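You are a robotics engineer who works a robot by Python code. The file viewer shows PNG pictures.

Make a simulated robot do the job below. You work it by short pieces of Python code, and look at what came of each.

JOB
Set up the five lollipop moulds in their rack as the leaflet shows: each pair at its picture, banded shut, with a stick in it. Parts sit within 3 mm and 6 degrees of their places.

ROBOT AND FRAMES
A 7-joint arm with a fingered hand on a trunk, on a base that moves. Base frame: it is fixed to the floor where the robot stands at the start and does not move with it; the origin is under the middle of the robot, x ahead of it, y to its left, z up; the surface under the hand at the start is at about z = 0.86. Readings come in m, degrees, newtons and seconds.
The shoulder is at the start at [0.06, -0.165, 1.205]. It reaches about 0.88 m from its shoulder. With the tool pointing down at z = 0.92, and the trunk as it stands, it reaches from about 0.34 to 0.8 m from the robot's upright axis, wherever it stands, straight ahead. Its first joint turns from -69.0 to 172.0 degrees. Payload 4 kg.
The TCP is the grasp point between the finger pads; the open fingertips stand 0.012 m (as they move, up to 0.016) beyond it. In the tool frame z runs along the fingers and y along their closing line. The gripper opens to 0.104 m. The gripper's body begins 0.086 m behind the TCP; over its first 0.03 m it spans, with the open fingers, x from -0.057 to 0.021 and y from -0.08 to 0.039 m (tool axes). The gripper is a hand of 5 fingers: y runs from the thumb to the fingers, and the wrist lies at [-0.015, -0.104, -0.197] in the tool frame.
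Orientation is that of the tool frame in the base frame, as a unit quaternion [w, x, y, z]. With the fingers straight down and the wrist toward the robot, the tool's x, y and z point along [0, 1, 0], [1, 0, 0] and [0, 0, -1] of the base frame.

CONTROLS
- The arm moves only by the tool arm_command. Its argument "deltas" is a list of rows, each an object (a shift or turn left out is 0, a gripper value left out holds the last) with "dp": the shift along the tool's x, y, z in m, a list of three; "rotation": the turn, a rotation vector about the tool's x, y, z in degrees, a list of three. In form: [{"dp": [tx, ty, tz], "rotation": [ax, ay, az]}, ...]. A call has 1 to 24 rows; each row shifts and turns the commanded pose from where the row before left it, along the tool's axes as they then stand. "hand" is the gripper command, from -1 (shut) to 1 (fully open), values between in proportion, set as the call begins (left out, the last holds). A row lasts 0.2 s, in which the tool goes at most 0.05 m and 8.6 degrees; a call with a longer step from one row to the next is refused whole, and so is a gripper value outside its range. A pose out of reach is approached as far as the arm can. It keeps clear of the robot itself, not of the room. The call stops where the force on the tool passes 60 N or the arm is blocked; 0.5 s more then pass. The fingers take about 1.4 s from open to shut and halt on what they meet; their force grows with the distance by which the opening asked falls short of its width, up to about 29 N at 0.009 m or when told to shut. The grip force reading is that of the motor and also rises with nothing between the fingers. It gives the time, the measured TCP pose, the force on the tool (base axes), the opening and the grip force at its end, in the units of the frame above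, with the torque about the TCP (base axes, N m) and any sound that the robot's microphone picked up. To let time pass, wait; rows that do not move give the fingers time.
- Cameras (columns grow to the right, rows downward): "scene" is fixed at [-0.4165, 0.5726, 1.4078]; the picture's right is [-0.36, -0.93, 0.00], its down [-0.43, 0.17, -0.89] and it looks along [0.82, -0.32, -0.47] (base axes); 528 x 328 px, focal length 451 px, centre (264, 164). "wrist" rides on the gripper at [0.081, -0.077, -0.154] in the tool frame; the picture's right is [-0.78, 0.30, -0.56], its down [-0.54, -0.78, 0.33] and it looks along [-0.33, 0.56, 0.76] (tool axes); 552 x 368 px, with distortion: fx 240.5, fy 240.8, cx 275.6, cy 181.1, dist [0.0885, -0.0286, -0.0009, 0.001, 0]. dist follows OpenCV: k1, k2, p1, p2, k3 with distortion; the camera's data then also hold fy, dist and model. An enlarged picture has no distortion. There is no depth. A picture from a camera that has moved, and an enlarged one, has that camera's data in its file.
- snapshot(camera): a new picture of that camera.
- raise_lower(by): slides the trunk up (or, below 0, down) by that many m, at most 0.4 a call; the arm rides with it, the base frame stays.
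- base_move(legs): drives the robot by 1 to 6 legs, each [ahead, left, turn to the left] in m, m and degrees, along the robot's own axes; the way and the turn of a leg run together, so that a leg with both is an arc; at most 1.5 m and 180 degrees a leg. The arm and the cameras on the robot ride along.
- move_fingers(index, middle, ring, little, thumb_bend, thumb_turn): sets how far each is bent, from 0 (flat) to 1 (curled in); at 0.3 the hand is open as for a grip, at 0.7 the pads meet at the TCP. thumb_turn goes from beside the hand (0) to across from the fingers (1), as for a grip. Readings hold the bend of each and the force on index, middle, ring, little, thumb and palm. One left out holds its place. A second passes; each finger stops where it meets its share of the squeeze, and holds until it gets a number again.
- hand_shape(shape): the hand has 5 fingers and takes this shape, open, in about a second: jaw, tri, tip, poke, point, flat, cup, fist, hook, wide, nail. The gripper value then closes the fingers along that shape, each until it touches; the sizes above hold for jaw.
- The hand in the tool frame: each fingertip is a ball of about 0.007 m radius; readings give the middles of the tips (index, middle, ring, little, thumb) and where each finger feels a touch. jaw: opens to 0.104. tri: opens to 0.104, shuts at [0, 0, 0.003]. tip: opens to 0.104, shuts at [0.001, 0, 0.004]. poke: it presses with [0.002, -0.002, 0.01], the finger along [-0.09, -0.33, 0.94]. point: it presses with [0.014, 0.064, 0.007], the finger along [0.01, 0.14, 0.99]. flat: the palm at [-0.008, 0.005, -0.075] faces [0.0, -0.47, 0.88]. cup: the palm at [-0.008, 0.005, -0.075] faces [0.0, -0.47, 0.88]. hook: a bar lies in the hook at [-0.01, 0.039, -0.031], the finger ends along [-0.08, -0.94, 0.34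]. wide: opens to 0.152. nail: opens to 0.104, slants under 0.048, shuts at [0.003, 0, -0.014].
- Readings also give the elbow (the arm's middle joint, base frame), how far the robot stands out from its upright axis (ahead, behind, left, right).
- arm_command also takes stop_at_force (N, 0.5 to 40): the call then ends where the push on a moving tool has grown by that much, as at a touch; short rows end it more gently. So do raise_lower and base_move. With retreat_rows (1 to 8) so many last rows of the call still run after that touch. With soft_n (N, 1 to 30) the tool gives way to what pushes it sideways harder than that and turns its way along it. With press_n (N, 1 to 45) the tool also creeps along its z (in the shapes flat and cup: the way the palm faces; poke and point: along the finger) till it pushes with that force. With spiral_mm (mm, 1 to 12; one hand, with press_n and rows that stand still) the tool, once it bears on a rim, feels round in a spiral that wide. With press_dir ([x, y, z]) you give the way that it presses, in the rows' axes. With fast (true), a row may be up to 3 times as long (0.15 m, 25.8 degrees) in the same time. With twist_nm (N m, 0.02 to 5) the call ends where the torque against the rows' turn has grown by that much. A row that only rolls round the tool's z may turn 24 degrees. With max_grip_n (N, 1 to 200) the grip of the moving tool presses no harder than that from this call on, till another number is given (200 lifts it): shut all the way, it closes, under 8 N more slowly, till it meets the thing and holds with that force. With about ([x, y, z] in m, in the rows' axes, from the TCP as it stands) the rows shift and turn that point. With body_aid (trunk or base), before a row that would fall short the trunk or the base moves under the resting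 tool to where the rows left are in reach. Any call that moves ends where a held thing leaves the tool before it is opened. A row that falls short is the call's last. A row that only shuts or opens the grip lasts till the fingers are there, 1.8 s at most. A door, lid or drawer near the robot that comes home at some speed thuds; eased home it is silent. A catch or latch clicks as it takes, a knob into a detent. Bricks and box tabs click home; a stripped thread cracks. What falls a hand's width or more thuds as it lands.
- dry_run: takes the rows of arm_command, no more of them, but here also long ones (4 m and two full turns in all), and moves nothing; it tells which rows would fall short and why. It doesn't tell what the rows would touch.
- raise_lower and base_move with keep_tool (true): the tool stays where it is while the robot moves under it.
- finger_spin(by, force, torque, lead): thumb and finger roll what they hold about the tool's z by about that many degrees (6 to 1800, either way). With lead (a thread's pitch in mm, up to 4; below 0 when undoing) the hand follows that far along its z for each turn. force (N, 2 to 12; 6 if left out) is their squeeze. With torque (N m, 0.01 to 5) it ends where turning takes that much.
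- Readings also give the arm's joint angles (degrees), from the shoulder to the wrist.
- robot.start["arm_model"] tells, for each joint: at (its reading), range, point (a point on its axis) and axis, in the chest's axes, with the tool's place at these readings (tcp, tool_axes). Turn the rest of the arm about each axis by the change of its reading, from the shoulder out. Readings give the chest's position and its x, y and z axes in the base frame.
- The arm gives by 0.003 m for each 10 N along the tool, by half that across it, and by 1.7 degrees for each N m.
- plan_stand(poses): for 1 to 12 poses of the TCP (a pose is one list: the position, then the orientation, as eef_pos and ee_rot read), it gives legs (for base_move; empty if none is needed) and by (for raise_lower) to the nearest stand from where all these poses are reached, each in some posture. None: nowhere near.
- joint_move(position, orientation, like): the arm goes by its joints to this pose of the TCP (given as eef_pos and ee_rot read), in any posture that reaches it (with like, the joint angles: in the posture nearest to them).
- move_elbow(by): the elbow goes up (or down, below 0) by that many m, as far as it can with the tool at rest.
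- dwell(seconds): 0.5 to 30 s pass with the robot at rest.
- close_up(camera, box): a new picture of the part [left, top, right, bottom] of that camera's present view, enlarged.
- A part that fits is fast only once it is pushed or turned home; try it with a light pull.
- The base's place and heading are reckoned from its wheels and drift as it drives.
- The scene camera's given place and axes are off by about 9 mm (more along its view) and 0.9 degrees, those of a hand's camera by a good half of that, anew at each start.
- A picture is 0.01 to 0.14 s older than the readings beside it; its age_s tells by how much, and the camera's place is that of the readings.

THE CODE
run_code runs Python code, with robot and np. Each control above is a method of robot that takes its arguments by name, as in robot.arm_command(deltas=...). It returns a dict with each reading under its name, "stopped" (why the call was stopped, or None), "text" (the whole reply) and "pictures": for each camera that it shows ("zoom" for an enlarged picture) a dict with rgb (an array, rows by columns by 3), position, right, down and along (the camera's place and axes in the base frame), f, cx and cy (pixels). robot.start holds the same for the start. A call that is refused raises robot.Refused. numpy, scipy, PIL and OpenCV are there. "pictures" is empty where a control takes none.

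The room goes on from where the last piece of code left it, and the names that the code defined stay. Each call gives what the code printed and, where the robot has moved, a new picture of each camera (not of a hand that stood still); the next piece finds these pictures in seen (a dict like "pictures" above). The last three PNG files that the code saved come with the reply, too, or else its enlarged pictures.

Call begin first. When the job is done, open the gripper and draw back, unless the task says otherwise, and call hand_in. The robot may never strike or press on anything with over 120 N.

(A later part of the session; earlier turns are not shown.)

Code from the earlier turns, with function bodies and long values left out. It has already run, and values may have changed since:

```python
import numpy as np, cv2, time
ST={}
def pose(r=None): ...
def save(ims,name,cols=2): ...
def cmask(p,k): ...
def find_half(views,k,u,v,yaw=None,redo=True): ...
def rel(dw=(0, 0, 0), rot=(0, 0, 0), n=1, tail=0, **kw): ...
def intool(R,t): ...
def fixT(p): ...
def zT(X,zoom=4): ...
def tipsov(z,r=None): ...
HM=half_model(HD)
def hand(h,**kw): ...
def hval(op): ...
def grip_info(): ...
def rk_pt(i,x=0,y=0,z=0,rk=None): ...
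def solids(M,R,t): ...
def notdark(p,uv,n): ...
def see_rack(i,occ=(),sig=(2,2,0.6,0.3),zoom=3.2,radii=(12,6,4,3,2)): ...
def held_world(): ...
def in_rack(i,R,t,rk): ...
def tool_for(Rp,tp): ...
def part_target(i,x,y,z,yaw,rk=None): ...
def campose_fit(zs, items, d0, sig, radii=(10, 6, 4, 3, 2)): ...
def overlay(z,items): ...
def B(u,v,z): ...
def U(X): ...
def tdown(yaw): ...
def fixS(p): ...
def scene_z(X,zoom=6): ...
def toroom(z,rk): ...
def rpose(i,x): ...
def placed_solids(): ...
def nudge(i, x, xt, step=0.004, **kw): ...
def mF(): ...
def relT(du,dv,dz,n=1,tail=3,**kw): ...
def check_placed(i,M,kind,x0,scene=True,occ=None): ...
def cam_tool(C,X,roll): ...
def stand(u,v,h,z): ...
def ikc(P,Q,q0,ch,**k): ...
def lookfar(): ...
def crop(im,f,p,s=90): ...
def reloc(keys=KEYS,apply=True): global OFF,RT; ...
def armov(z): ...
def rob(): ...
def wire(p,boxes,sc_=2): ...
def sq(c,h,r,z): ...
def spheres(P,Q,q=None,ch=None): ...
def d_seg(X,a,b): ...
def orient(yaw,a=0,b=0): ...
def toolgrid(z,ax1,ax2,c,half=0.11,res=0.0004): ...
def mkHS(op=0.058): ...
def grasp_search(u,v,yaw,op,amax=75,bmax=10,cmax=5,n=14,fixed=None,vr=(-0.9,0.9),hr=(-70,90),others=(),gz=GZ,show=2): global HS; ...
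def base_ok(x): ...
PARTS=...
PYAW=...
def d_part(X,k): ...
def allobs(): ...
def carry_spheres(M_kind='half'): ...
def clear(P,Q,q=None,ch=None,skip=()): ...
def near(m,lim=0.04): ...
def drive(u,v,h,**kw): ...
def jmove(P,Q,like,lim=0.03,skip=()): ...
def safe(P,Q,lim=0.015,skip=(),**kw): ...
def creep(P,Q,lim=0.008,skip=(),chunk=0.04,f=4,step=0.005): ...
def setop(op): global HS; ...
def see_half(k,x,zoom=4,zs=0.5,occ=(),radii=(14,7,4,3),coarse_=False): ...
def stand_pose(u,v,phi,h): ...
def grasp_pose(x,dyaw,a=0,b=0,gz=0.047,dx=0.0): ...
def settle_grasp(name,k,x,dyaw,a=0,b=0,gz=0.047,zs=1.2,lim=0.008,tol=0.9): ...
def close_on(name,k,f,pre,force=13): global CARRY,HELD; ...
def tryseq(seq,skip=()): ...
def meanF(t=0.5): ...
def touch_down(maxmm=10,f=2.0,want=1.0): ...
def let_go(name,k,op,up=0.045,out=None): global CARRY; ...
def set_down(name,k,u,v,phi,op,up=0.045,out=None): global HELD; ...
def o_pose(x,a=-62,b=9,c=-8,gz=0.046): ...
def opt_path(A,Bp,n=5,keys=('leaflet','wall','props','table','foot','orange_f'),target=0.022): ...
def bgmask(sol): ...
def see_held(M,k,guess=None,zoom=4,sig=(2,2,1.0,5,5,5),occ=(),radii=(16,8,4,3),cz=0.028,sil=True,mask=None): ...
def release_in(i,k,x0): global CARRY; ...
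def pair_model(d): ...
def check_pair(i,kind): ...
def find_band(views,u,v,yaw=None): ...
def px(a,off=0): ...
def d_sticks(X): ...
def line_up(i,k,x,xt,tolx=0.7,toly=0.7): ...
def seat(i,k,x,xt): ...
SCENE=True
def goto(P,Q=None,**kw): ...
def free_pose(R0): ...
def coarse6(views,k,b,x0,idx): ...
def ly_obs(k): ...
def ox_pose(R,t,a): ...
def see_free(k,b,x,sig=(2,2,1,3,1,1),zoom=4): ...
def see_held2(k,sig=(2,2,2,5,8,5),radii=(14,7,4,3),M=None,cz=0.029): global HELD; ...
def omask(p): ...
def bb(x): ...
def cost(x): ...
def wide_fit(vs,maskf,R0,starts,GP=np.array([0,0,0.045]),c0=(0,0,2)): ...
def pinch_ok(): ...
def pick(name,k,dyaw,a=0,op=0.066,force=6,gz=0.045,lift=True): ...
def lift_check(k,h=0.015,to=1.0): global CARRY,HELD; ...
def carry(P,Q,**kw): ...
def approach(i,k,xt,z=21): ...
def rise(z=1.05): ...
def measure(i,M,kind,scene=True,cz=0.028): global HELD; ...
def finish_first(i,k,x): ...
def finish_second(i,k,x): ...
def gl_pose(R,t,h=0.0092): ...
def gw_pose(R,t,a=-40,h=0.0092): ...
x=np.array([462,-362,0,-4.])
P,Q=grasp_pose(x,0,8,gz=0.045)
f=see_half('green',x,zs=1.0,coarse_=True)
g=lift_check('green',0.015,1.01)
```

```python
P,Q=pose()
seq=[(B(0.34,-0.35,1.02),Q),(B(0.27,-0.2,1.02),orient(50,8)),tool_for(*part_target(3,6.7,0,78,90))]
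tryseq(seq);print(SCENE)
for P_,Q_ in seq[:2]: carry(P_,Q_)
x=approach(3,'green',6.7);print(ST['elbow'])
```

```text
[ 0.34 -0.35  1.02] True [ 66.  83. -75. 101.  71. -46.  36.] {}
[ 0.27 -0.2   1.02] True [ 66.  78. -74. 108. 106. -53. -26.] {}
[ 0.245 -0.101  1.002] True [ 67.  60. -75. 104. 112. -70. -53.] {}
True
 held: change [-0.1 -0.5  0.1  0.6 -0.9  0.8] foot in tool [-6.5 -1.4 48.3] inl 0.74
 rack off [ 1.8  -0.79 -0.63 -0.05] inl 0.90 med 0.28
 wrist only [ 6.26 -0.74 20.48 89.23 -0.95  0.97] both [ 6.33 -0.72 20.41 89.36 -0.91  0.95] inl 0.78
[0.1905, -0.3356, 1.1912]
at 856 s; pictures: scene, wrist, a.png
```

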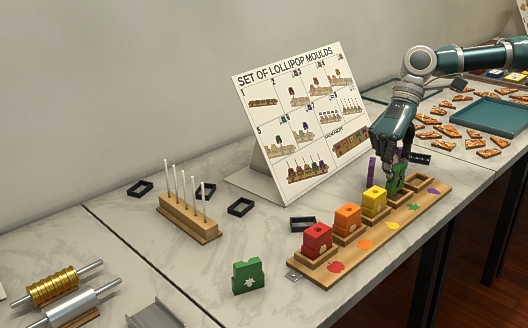

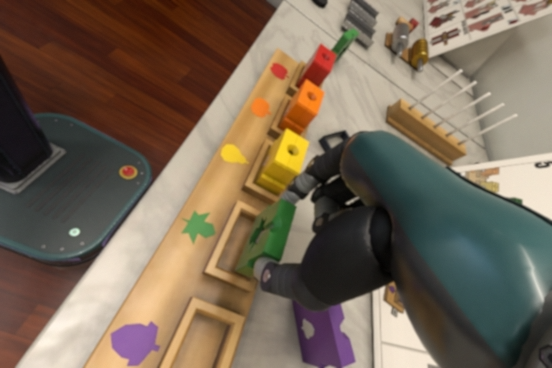

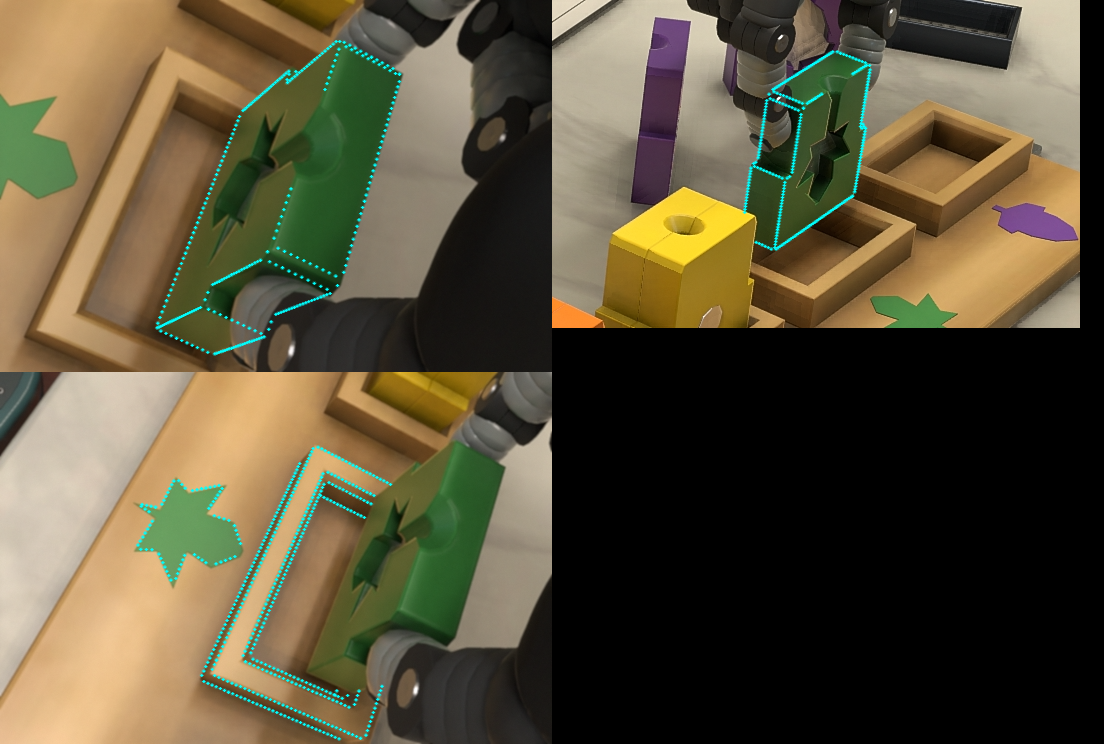

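```python
x=line_up(3,'green',x,[6.7,-0.2,17,90,0,0]);f=finish_first(3,'green',x)
```

```text
held: change [ 0.1 -0.1 -0.1 -0.1 -0.1 -0.2] foot in tool [-6.5 -1.4 48.3] inl 0.76
 rack off [ 1.26 -1.07 -0.21  0.09] inl 0.93 med 0.31
 wrist only [ 6.16 -1.02 17.22 90.23 -0.09 -0.24] both [ 6.28 -0.94 17.19 90.3  -0.11 -0.31] inl 0.78
 held: change [ 0.  -0.  -0.1  0.  -0.1  0. ] foot in tool [-6.5 -1.4 48.2] inl 0.77
 rack off [ 0.76 -1.28 -0.74 -0.24] inl 0.92 med 0.31
 wrist only [ 6.79 -0.16 17.2  89.85 -0.49  0.  ] both [ 6.92 -0.06 17.04 89.94 -0.47 -0.02] inl 0.78
 F [-0.12 -0.2  -0.86]
 held: change [-0.  -0.1 -0.   0.2  0.1  0.1] foot in tool [-6.5 -1.7 48.2] inl 0.74
 rack off [ 0.22 -1.03 -0.77 -0.05] inl 0.92 med 0.33
 wrist only [ 7.47 -0.01  7.57 89.79  0.51  0.27] both [ 7.52  0.46  7.01 89.87  0.6  -0.01] inl 0.71
STOPPED stopped in row 5: the force on the tool changed by as much as was asked; the commanded pose now lies on the row's line, as far along as the tool got
 touch: F0 [ 0.01  0.22 -0.98] F [ 0.13 -0.47  1.02] foot z 875.4 tilt [-0.2  0.4]
 held: change [ 0.   0.6 -0.3 -0.6  0.  -0.9] foot in tool [-6.5 -0.6 47.9] inl 0.59
 rack off [ 0.81 -0.8   0.13 -0.14] inl 0.88 med 0.35
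 wrist only [ 7.35 -0.83 -0.34 90.1  -0.17  0.4 ] both [ 7.35 -0.36  0.36 90.76 -0.31  0.31] inl 0.64
 rack off [ 0.55 -0.97 -1.28 -0.07] inl 0.90 med 0.33
 placed [ 7.36 -0.38  0.11 90.89 -0.22  0.09] inl 0.79
at 872 s; pictures: scene, wrist, a.png, b.png
```

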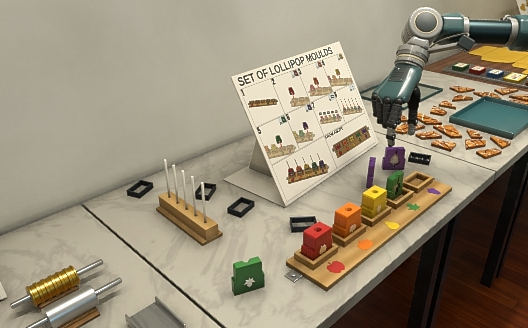

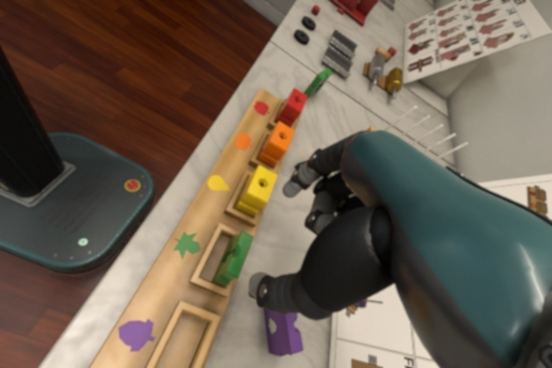

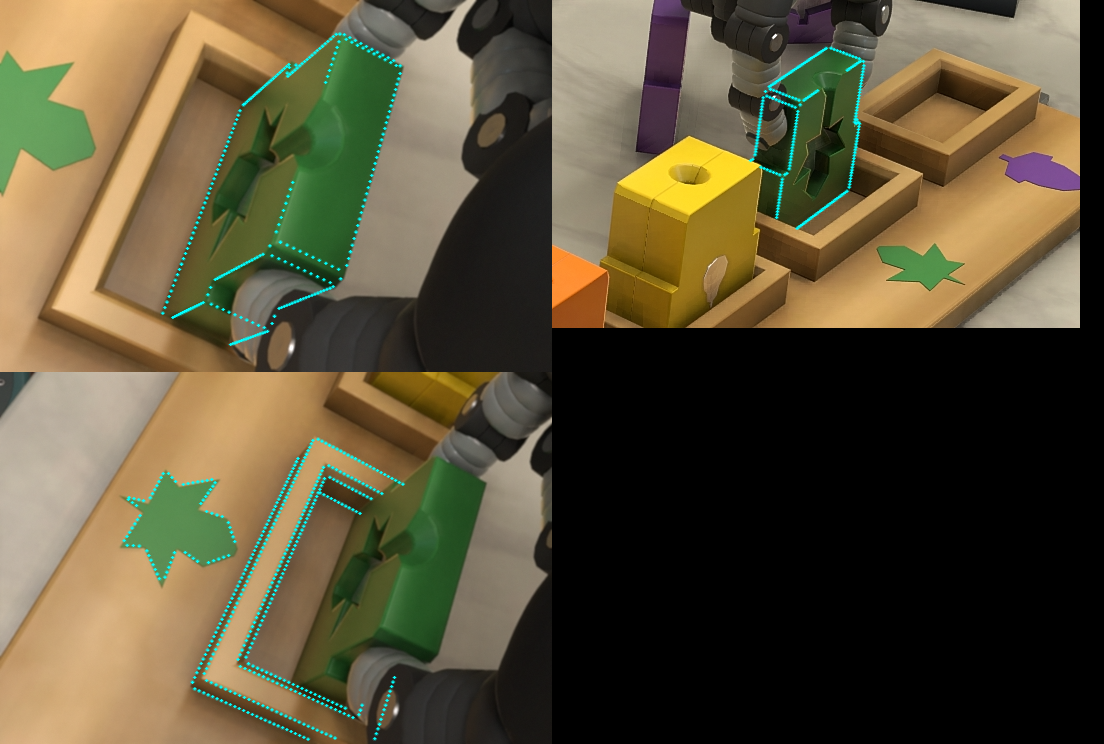

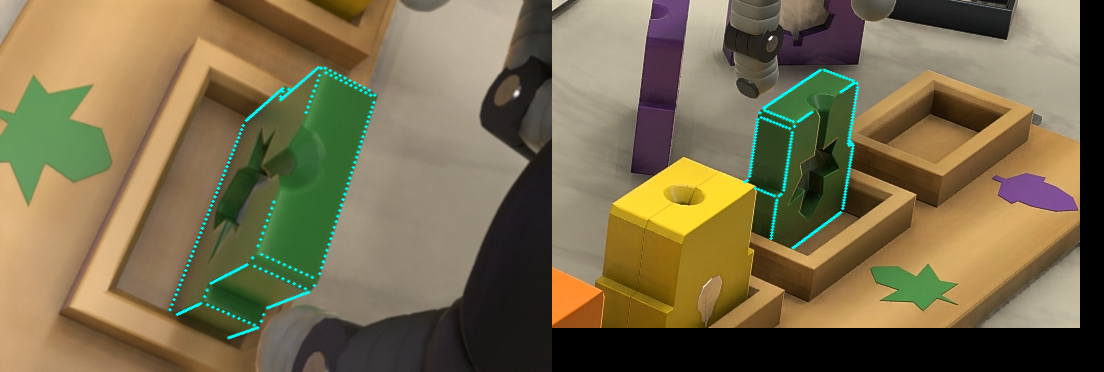

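```python
safe(B(0.25,-0.1,1.1),tdown(70))
drive(-0.21,0.2,0)
safe(B(0.27,-0.05,1.1),tdown(70));reloc();print(rob(),ST['chest position'])
x=np.array([261.8,304.1,0,-110.5]);P,Q=grasp_pose(x,180,0,gz=0.045)
tryseq([(P+[0,0,0.12],Q),(P,Q),(P+[0,0,0.1],Q),(rk_pt(3,-13,0,130),tdown(91)),(rk_pt(3,-7,0,45),tdown(91))],skip=('green_s','mould3','~mould3'))
```

```text
base at [-0.212  0.198 -0.019]
reloc n=4 shift [ 0.  -0.6 -0. ] turn -0.10
[-0.2127  0.1982  0.0853] [-0.262, 0.1151, 1.2852]
[0.262 0.304 1.031] True [ 71.  27. -78. 106.  70. -61.   8.] {}
[0.262 0.304 0.911] True [ 61.  26. -84.  99.  61. -50.   4.] {}
[0.262 0.304 1.011] True [ 70.  27. -79. 105.  68. -60.   8.] {}
[ 0.223 -0.101  1.006] True [ 60.  77. -69.  98. 119. -73. -79.] {}
[ 0.229 -0.101  0.921] True [ 53.  72. -72.  91. 117. -65. -86.] {'rack': 0.019, 'mould2': 0.009}
at 877 s; pictures: scene, wrist, 1544_zoom.png, 1545_zoom.png, 1546_zoom.png
```

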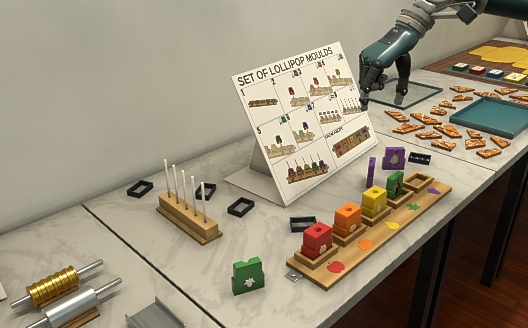

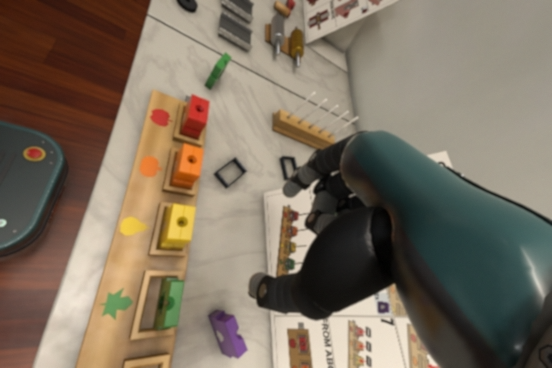

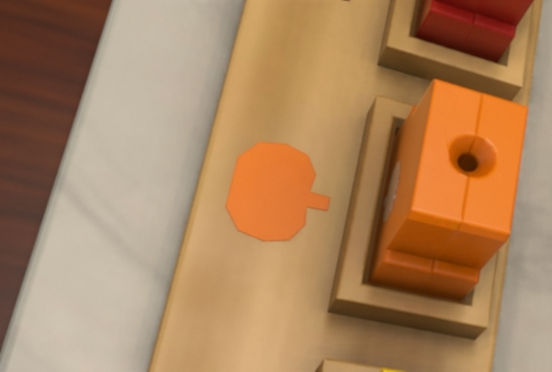

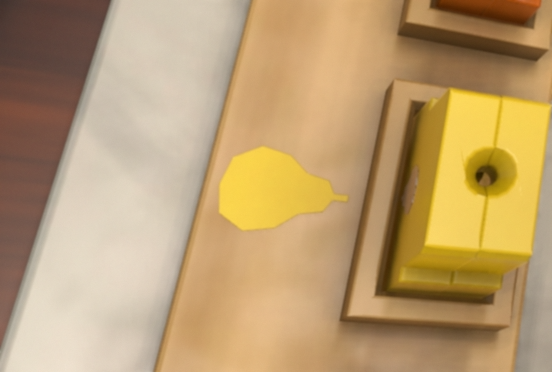

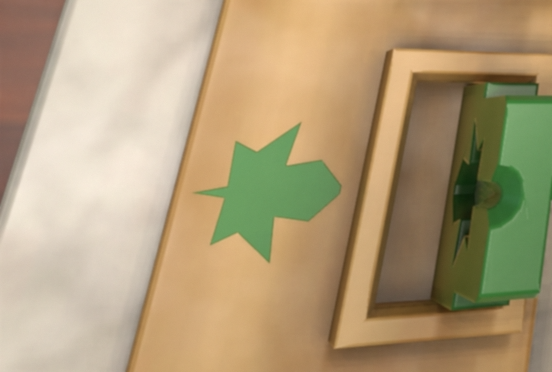

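```python
safe(B(0.24,0.28,1.08),tdown(70))
g=pick('green_s','green',180,lift=False)
g=lift_check('green',0.015,1.02);save(g['ims'],'a.png')
```

```text
at [0.2446 0.2828 1.0792] err mm [ 4.6  2.8 -0.8] deg 0.34 F [0.2, -0.3, 0.2] q [76.6, 31.3, -75.9, 113.2, 75.4, -64.9, 11.2]
 seen [ 262.6  306.6  861.5 -110.4] inl 0.98
 crept to [0.2642 0.3071 0.9081] q [61.3, 25.5, -84.7, 98.9, 60.1, -50.2, 5.0] {}
 seen [ 264.1  306.8  861.5 -110.4] inl 0.82
 err tool mm [-0.1 -0.3 -1.4]
 open 0.0393 grip 6.0 ff [6.0, 0.0, 0.1, 0.1, 6.3, 0.0] tips [[-0.4, 27.2, 3.7], [-8.6, -3.8, -51.1], [0.5, -28.7, 2.8]] F [0.1, -0.7, -0.2]
 touch [[0.0, 0.0225, 0.0039], None, None, None, [-0.0006, -0.024, 0.0031]]
 held: change [ 0.6 -0.5 -0.3  0.1 -0.3  0.1] foot in tool [ 0.4 -0.7 46.2] inl 0.77
 held: change [ 0.4 -0.4 -0.5 -1.2 -0.3 -0.5] foot in tool [ 0.6 -0.1 45.7] inl 0.75
 open 0.0407 grip 6.0 ff [6.1, 0.0, 0.1, 0.1, 6.0, 0.0] tips [[-0.4, 27.2, 3.7], [-8.9, -2.9, -58.1], [0.0, -29.9, 2.9]] F [0.2, 0.5, -1.3]
at 890 s; pictures: scene, wrist, a.png
```

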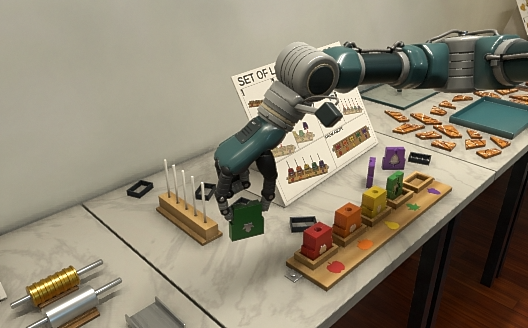

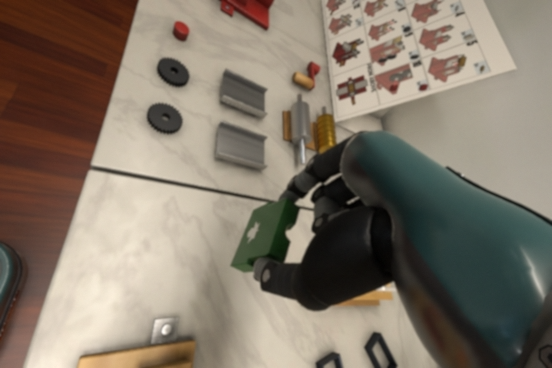

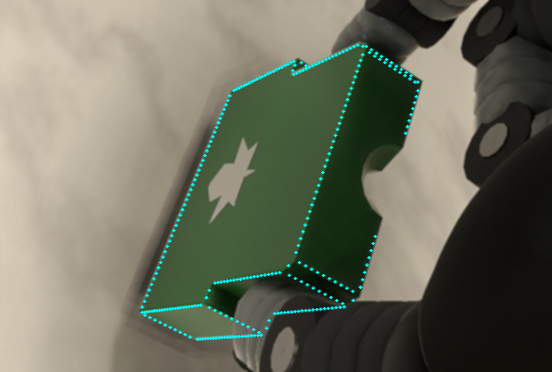

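```python
x=approach(3,'green',-13);x=line_up(3,'green',x,[-7.5,-0.3,17,-90,0,0])
```

```text
held: change [-0.  -0.  -0.1  1.1  0.2  0.1] foot in tool [ 0.7 -1.  45.6] inl 0.53
 rack off [ 0.26  0.6  -0.97 -0.02] inl 0.73 med 0.58
 wrist only [-13.49  -0.38  21.45 -89.93  -0.15  -0.09] both [-13.54  -0.53  20.86 -89.64   0.34   0.61] inl 0.53
 held: change [-0.1 -0.2  0.   1.2  0.5  0.2] foot in tool [ 0.9 -1.3 45.7] inl 0.54
 rack off [ 1.19  0.89 -0.77  0.05] inl 0.82 med 0.40
 wrist only [ -7.89   0.28  17.75 -90.44  -0.36  -0.51] both [ -8.14  -0.69  17.48 -90.43   0.36   0.71] inl 0.56
at 900 s; pictures: scene, wrist, a.png
```

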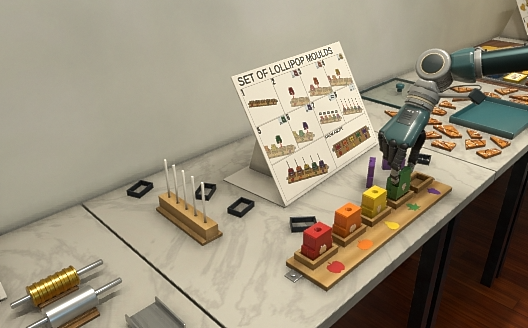

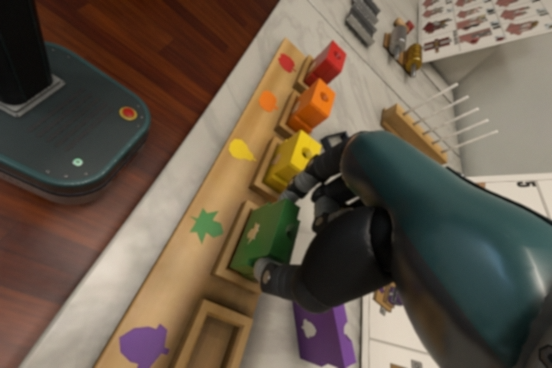

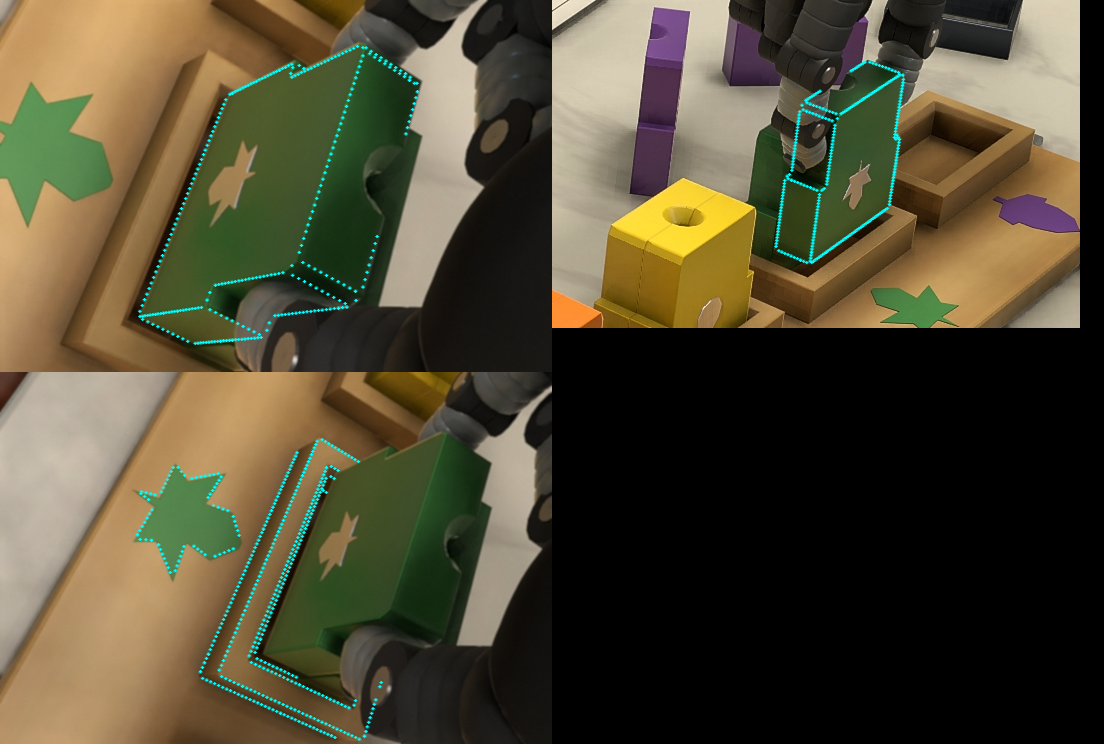

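```python
nudge(3,x,[-7.2,-0.3,16,-90,0,0],step=0.0015,stop_at_force=3);x,ims=measure(3,HM,'green',SCENE)
f=finish_second(3,'green',x)
```

```text
held: change [-0.1 -0.1 -0.   0.9  1.4  1.1] foot in tool [ 1.5 -0.9 45.7] inl 0.54
 rack off [ 0.52 -0.89 -0.92 -0.08] inl 0.86 med 0.36
 wrist only [ -6.71   1.58  16.68 -89.85  -0.62  -1.75] both [ -7.34   0.93  16.32 -90.02   0.9   -0.65] inl 0.51
 F [-0.09  0.45 -1.1 ]
 held: change [-0.3  0.2 -0.3 -0.1  0.4  0.9] foot in tool [ 0.5  0.2 45.4] inl 0.39
 rack off [-1.45 -0.91 -0.6   0.14] inl 0.71 med 0.58
 wrist only [ -6.35  -0.27   6.57 -89.81  -1.41  -0.52] both [ -6.44  -0.06   6.72 -90.67  -0.78  -0.24] inl 0.38
STOPPED stopped in row 4: the force on the tool changed by as much as was asked; the commanded pose now lies on the row's line, as far along as the tool got
 touch: F0 [-0.01  1.25 -0.81] F [-0.07  0.84  1.22] foot z 874.2 tilt [-0.9 -0.5]
 held: change [-0.2 -0.  -0.1 -0.3  0.6  0.9] foot in tool [ 0.8  0.1 45.6] inl 0.42
 rack off [ 0.74 -1.08 -1.16  0.02] inl 0.70 med 0.59
 wrist only [ -5.83  -0.77  -0.27 -89.23  -0.93  -0.51] both [ -5.97  -0.48   0.24 -89.97  -0.06  -0.42] inl 0.48
 rack off [ 0.68 -0.43 -0.5   0.03] inl 0.73 med 0.44
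 pair: front x,y / rear x,y / z / yaw [-6.3  -0.57  7.58 -0.32  0.01 -0.16] inl 0.76
at 913 s; pictures: scene, wrist, a.png
```

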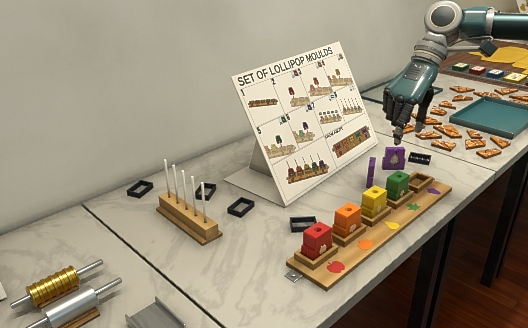

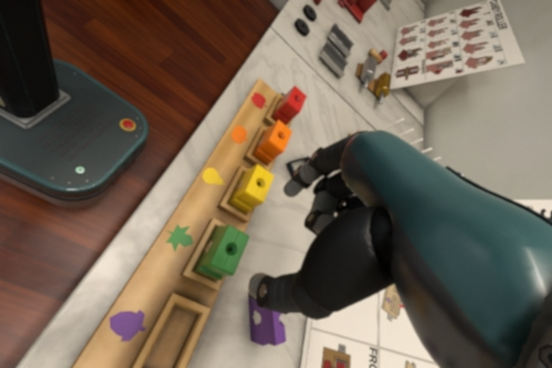

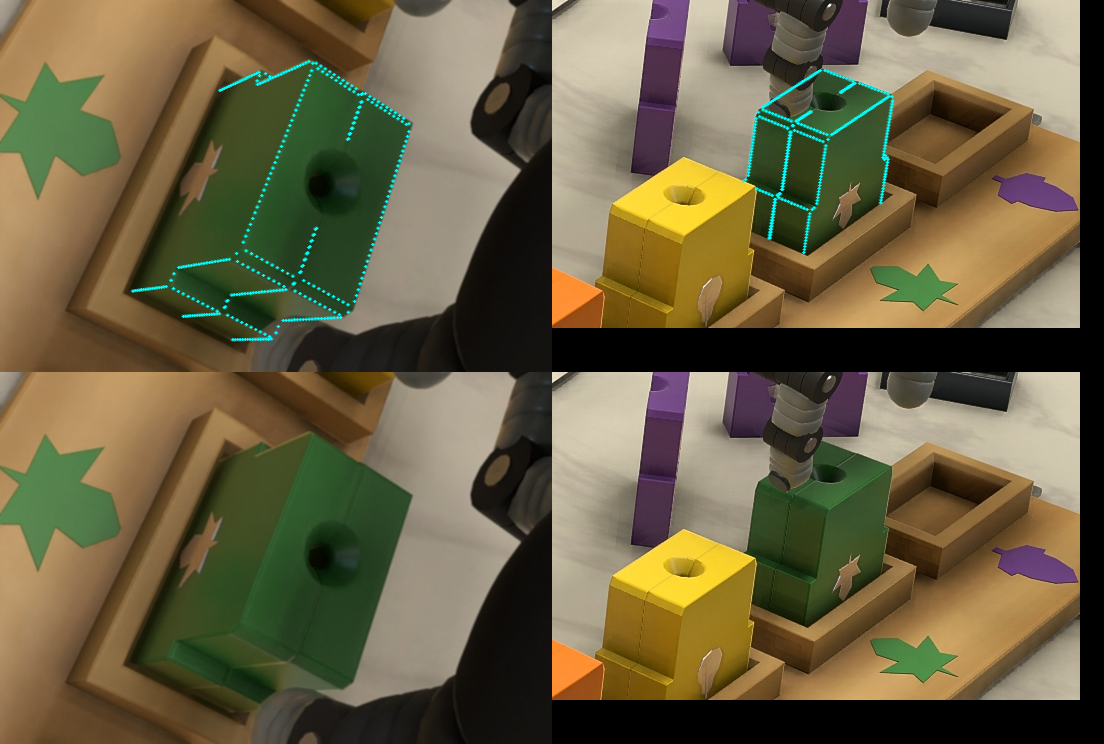

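```python
safe(B(0.25,-0.05,1.1),tdown(70))
drive(-0.21,0.04,0)
safe(B(0.27,-0.05,1.1),tdown(70));reloc();print(rob(),ST['chest position'])
for nm,dy in(('purple_n',0),('purple_s',180)):
    x=np.array([PARTS[nm][0]*1000,PARTS[nm][1]*1000,0,PYAW[nm]]);P,Q=grasp_pose(x,dy,0,gz=0.045)
    tryseq([(P+[0,0,0.12],Q),(P,Q),(P+[0,0,0.1],Q),(rk_pt(4,0,0,130),tdown(91)),(rk_pt(4,0,0,45),tdown(91))],skip=(nm,'mould4','~mould4'))
```

```text
base at [-0.211  0.044  0.085]
reloc n=4 shift [ 1.7  0.5 -0. ] turn 0.07
[-0.2124  0.0437  0.1191] [-0.1969, -0.0282, 1.2871]
[ 0.33  -0.239  1.031] True [ 62.  71. -66.  98.  97. -55. -27.] {}
[ 0.33  -0.239  0.911] True [ 52.  66. -70.  90.  95. -42. -34.] {}
[ 0.33  -0.239  1.011] True [ 61.  71. -67.  97.  96. -53. -28.] {}
[ 0.238 -0.191  1.006] True [ 58.  70. -65. 103. 112. -70. -67.] {}
[ 0.238 -0.191  0.921] True [ 51.  67. -69.  97. 110. -62. -75.] {'rack': 0.019, 'mould3': 0.009}
[ 0.329 -0.138  1.031] True [ 71.  43. -67.  73. 111. -96. -91.] {}
[ 0.329 -0.138  0.911] True [  62.   39.  -71.   65.  107.  -88. -101.] {'purple_n': 0.029}
[ 0.329 -0.138  1.011] True [ 69.  43. -68.  72. 110. -95. -92.] {'purple_n': 0.029}
[ 0.238 -0.191  1.006] True [ 58.  70. -64. 103. 112. -71. -67.] {}
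[ 0.238 -0.191  0.921] True [ 50.  66. -68.  97. 109. -63. -75.] {'rack': 0.019, 'mould3': 0.009}
at 917 s; pictures: scene, wrist, 1615_zoom.png, 1616_zoom.png, 1617_zoom.png
```

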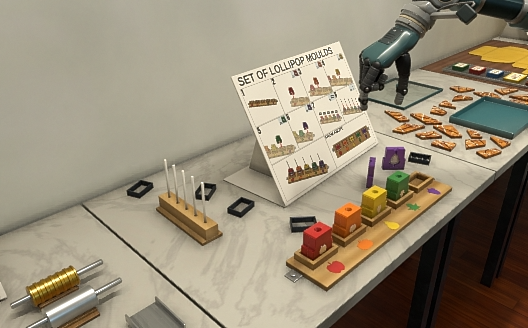

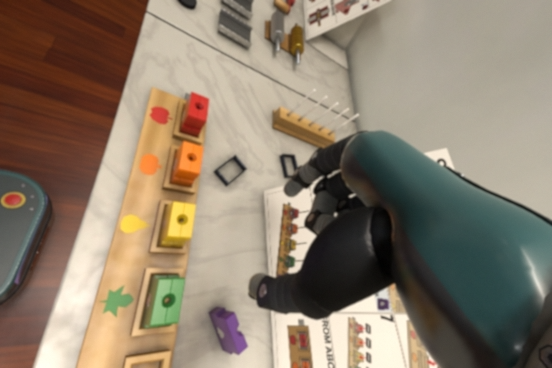

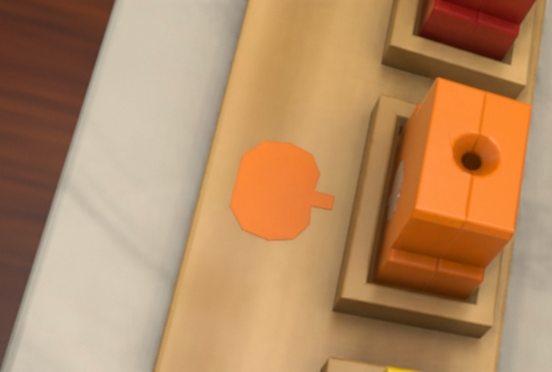

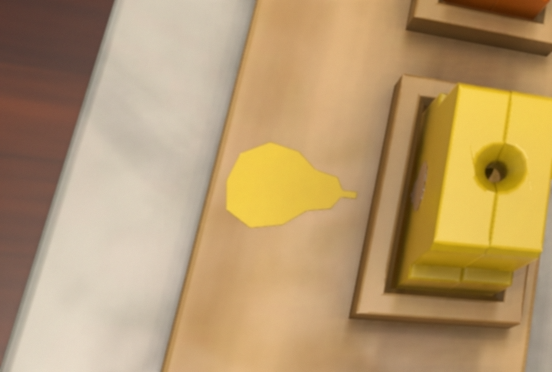

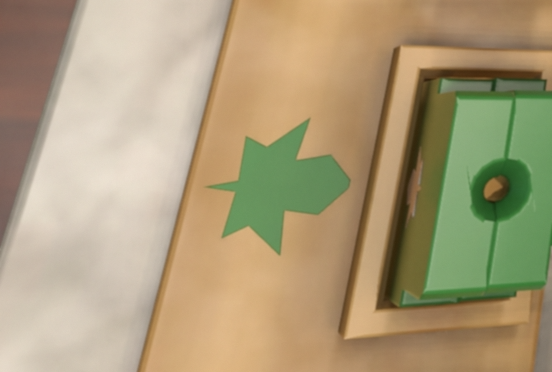

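```python
safe(B(0.3,-0.22,1.08),tdown(50))
g=pick('purple_n','purple',0,lift=False)
g=lift_check('purple',0.015,1.01);save(g['ims'],'a.png')
```

```text
seen [ 331.1 -238.   862.4   47.1] inl 0.99
 crept to [ 0.331  -0.2376  0.9107] q [52.6, 66.3, -69.5, 91.0, 95.0, -43.5, -33.6] {}
 seen [ 330.2 -238.6  863.3   47.2] inl 0.97
 err tool mm [-0.1 -1.3 -0.6]
 seen [ 330.1 -239.7  862.8   47.2] inl 0.99
 err tool mm [-0.1 -0.6 -1.1]
 open 0.0428 grip 5.9 ff [4.8, 0.0, 0.0, 0.0, 5.0, 0.1] tips [[-0.1, 28.3, 3.7], [-9.2, -3.8, -51.9], [-0.7, -28.5, 2.4]] F [-0.1, -1.2, 0.5]
 touch [[-0.0003, 0.0232, 0.0029], None, None, None, [0.0007, -0.0225, 0.0029]]
 held: change [ 0.4  0.6  0.5  0.2  0.  -0.1] foot in tool [ 0.  -0.3 47.4] inl 0.80
 held: change [ 0.1 -0.   0.1  0.1 -0.  -0.1] foot in tool [ 0.1 -0.4 47.5] inl 0.80
 open 0.0428 grip 5.8 ff [4.6, 0.0, 0.0, 0.0, 4.6, 0.1] tips [[-0.1, 28.3, 3.7], [-8.6, -1.8, -59.0], [-0.7, -28.5, 2.4]] F [-0.1, -0.5, -1.2]
at 931 s; pictures: scene, wrist, a.png
```

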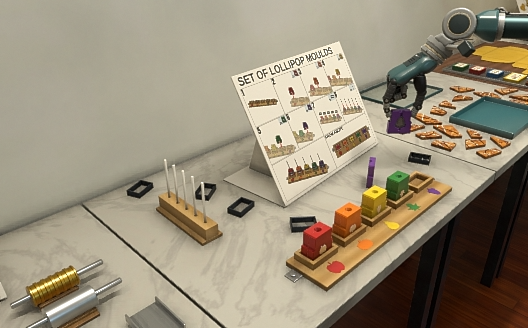

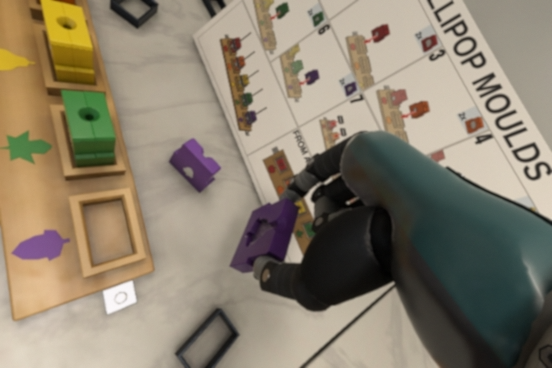

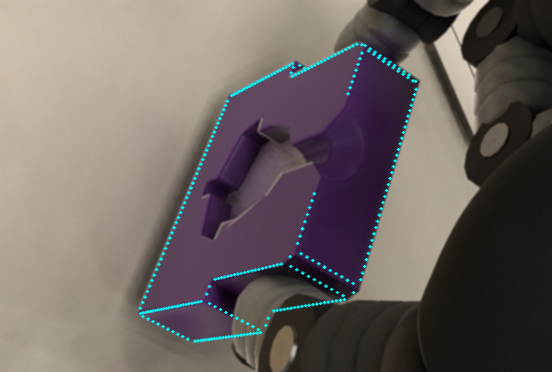

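```python
x=approach(4,'purple',6.7);x=line_up(4,'purple',x,[6.7,-0.2,17,90,0,0])
```

```text
held: change [ 0.2 -0.1 -0.1  0.4  0.6  0.2] foot in tool [ 0.7 -0.8 47.4] inl 0.77
 rack off [ 0.03  1.16 -1.06 -0.01] inl 0.85 med 0.26
 wrist only [ 5.48 -3.18 21.29 89.7   0.83  0.5 ] both [ 5.48 -3.2  21.4  90.05  0.71  0.09] inl 0.78
 held: change [ 0.1 -0.1 -0.1  0.2  0.   0. ] foot in tool [ 0.8 -1.  47.3] inl 0.75
 rack off [-0.09  0.26 -0.81 -0.11] inl 0.85 med 0.22
 wrist only [ 7.01 -0.48 16.72 89.63  0.16  0.68] both [ 7.08 -0.46 16.95 90.   -0.05  0.09] inl 0.78
at 937 s; pictures: scene, wrist, a.png
```

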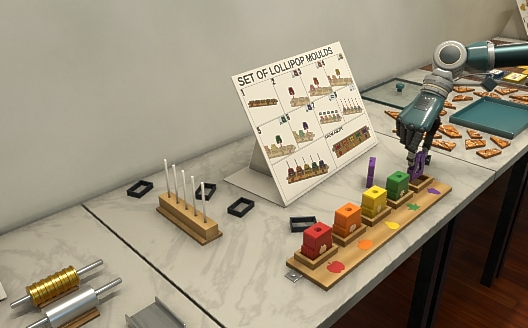

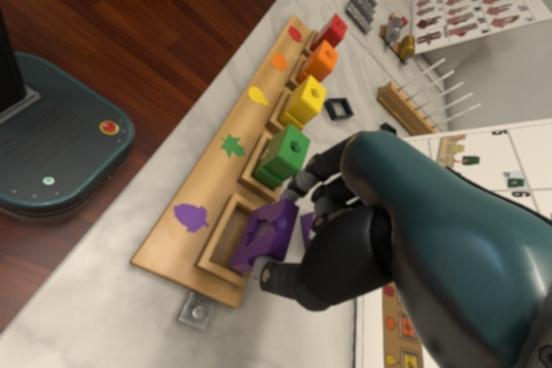

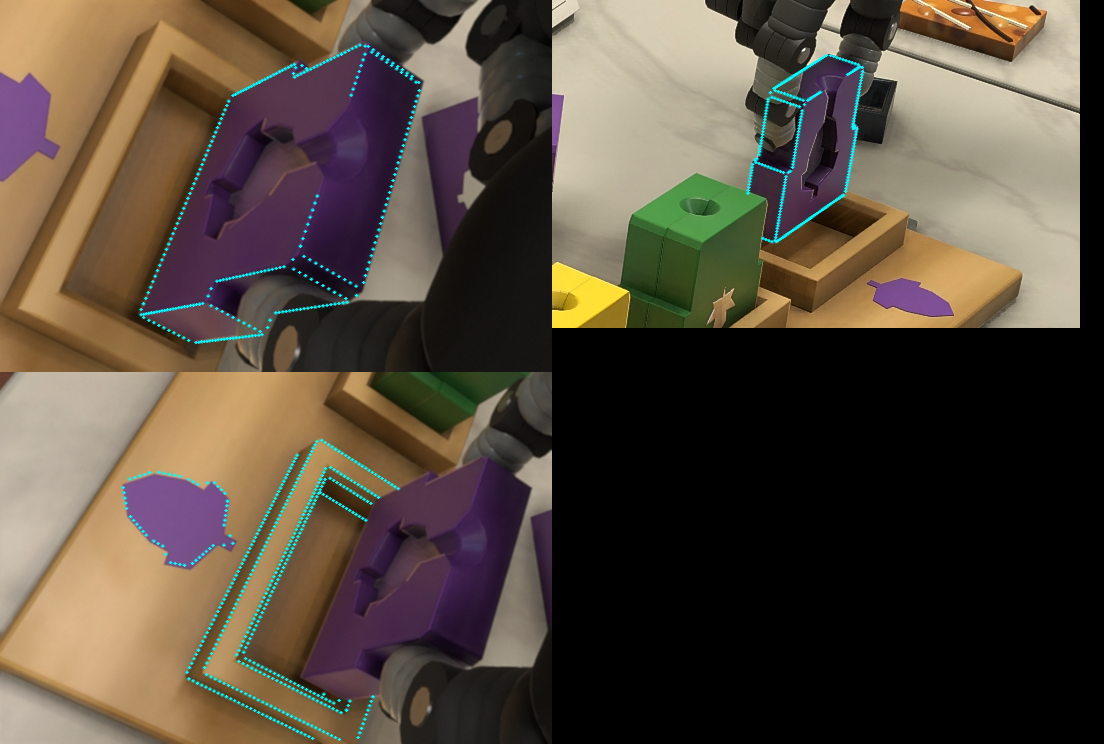

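```python
f=finish_first(4,'purple',x)
g=pick('purple_s','purple',180,lift=False)
g=lift_check('purple',0.015,1.02);save(g['ims'],'a.png')
```

```text
F [-0.04 -0.08 -0.86]
 held: change [-0.1 -0.1 -0.1 -0.2 -0.1  1.2] foot in tool [ 0.6 -1.  47.2] inl 0.77
 rack off [-0.65  0.23 -0.53 -0.1 ] inl 0.84 med 0.26
 wrist only [ 6.88 -0.26  6.73 88.43  0.05  0.51] both [ 6.99 -0.14  6.55 88.63  0.05  0.2 ] inl 0.77
STOPPED stopped in row 5: the force on the tool changed by as much as was asked; the commanded pose now lies on the row's line, as far along as the tool got
 touch: F0 [ 0.05  0.05 -1.  ] F [ 0.18 -0.28  1.55] foot z 874.8 tilt [0.2 0.3]
 held: change [-0.   0.2  0.  -0.5 -0.7 -0.9] foot in tool [-0.  -0.4 47.2] inl 0.75
 rack off [-1.06  0.41 -0.46 -0.2 ] inl 0.83 med 0.22
 wrist only [ 7.29  0.31 -0.39 90.82 -0.52 -0.31] both [ 7.16 -0.1   0.19 90.87 -0.71 -0.33] inl 0.70
 rack off [-0.08  0.55 -0.15 -0.21] inl 0.82 med 0.23
 placed [ 7.18 -0.25  0.01 90.94 -0.17 -0.11] inl 0.94
 seen [ 328.8 -138.9  862.3  -59.6] inl 0.98
 crept to [ 0.3275 -0.138   0.9105] q [60.9, 40.2, -68.4, 67.1, 105.8, -88.4, -99.4] {}
 seen [ 328.7 -137.7  862.1  -59.3] inl 0.92
 err tool mm [-1.2 -0.3  0.4]
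 seen [ 328.5 -137.2  862.3  -59.3] inl 0.90
 err tool mm [-0.4  0.  -0. ]
 open 0.0409 grip 5.7 ff [5.2, 0.0, 0.0, 0.0, 5.2, 0.0] tips [[-1.0, 26.9, 4.0], [-8.6, -4.8, -51.7], [-0.1, -29.0, 4.0]] F [0.3, 0.7, -0.3]
 touch [[-0.0004, 0.0217, 0.0038], None, None, None, [-0.0001, -0.0243, 0.0037]]
 held: change [ 0.8 -0.4 -0.1  0.4 -0.1  0.1] foot in tool [ 0.5 -0.7 47.9] inl 0.78
 held: change [ 0.4 -0.6 -0.5 -0.1 -0.5 -0.5] foot in tool [ 0.5 -1.3 47.5] inl 0.79
 open 0.0406 grip 5.7 ff [5.3, 0.0, 0.0, 0.1, 5.3, 0.0] tips [[-1.0, 26.9, 4.0], [-8.9, -1.2, -59.2], [-0.1, -29.0, 4.0]] F [-0.1, -0.5, -0.9]
at 962 s; pictures: scene, wrist, b.png, a.png
```

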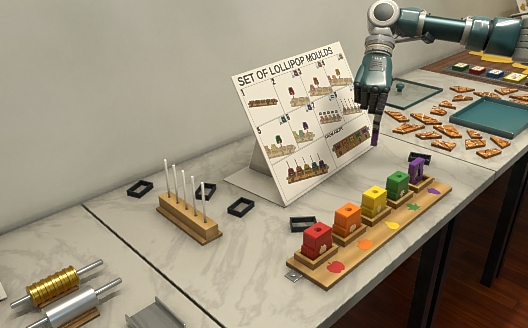

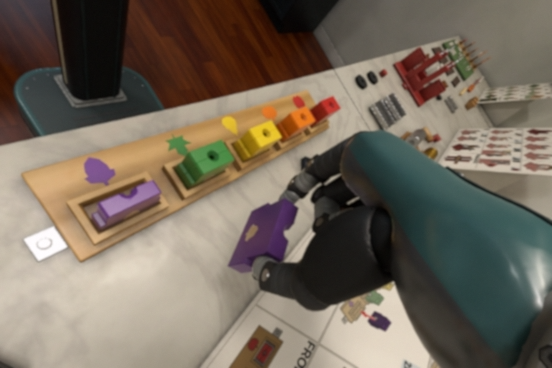

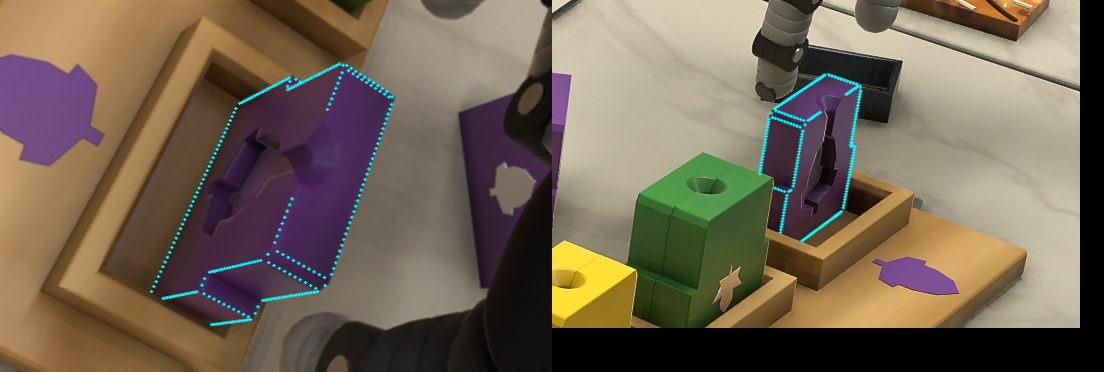

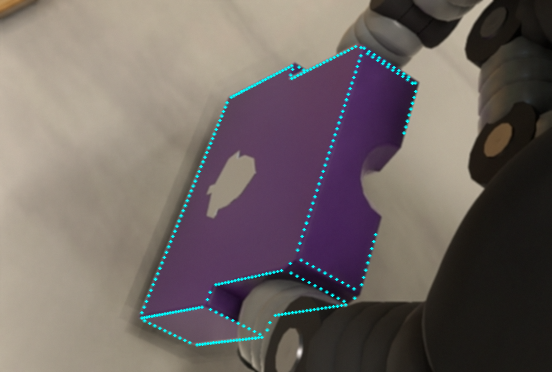

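```python
x=approach(4,'purple',-13);x=line_up(4,'purple',x,[-7.5,-0.3,17,-90,0,0])
```

```text
held: change [0.3 0.1 0.1 0.7 0.6 1. ] foot in tool [ 1.3 -1.7 47.5] inl 0.61
 rack off [-1.22 -0.22 -0.72 -0.17] inl 0.76 med 0.36
 wrist only [-11.74  -0.81  21.06 -89.84   0.3    0.16] both [-12.31  -0.95  20.2  -90.41   0.63   0.23] inl 0.57
 held: change [0.3 0.1 0.  0.7 0.8 0.9] foot in tool [ 1.5 -1.7 47.5] inl 0.55
 rack off [-0.51  1.16 -0.34 -0.19] inl 0.80 med 0.36
 wrist only [ -7.15  -0.27  17.77 -89.49  -0.45  -0.04] both [ -7.86  -0.52  17.32 -90.14   0.05   0.09] inl 0.54
at 967 s; pictures: scene, wrist, a.png
```

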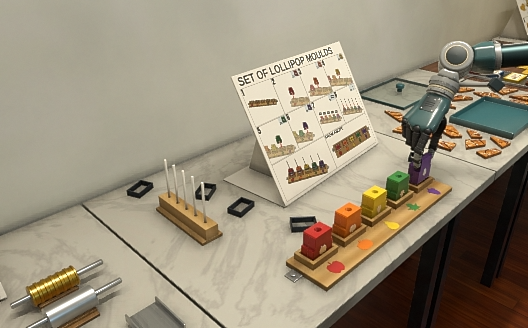

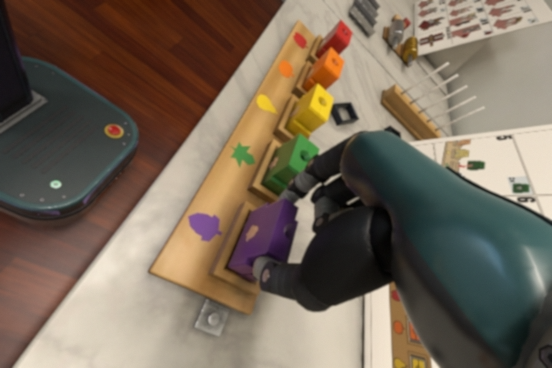

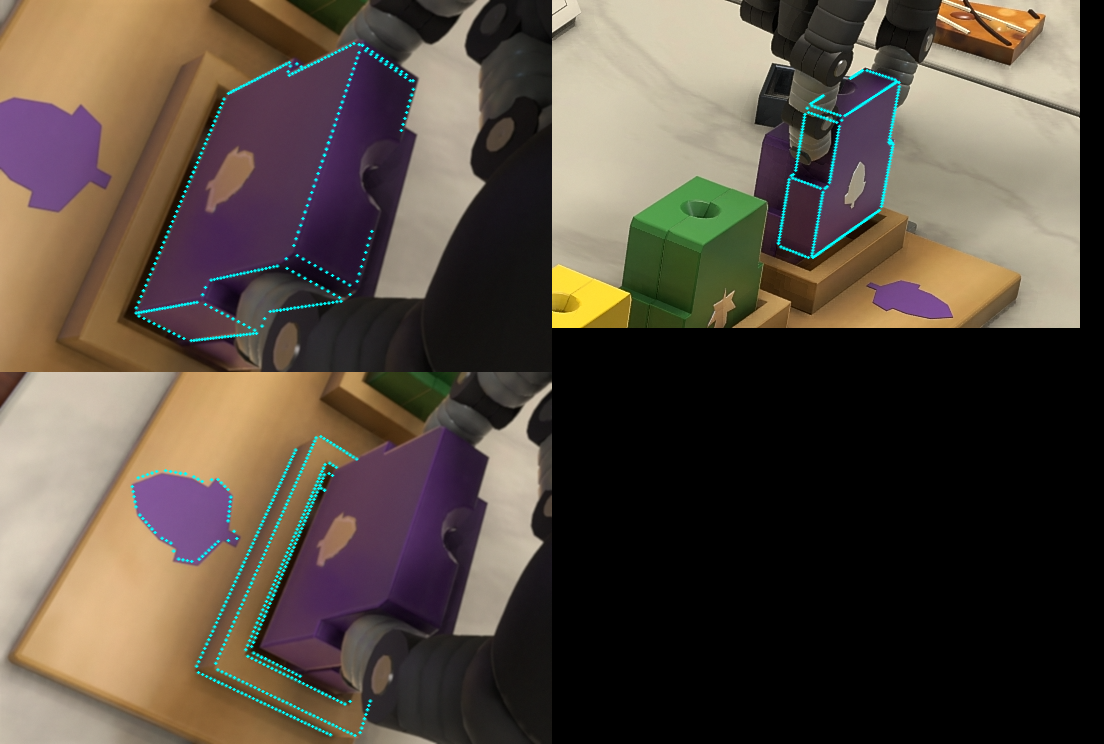

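```python
f=finish_second(4,'purple',x)
```

```text
F [-0.34 -0.2  -0.79]
 held: change [-0.1  0.1 -0.1 -0.4  1.5  0.6] foot in tool [ 1.7 -0.9 47.4] inl 0.42
 rack off [-0.84 -0.73 -0.18 -0.17] inl 0.67 med 0.41
 wrist only [ -6.07  -0.36   8.   -89.15  -0.52  -0.38] both [ -7.04  -0.03   8.1  -89.5    0.33  -1.05] inl 0.48
STOPPED stopped in row 4: the force on the tool changed by as much as was asked; the commanded pose now lies on the row's line, as far along as the tool got
 touch: F0 [-0.12 -0.59 -1.12] F [ 0.31 -0.18  1.01] foot z 876.0 tilt [-1.   0.9]
 held: change [-0.1  0.2 -0.1 -0.8  1.2  0.7] foot in tool [ 1.4 -0.4 47.4] inl 0.43
 rack off [-0.37  1.55  0.18 -0.24] inl 0.66 med 0.43
 wrist only [ -5.88  -0.12   0.17 -89.67  -0.95   0.89] both [ -6.54   0.57   0.41 -90.04  -0.1    0.12] inl 0.42
 rack off [-1.2   0.63 -0.1  -0.27] inl 0.65 med 0.42
 pair: front x,y / rear x,y / z / yaw [-6.6   0.64  7.36 -0.42  0.06  0.23] inl 0.79
at 979 s; pictures: scene, wrist, a.png
```

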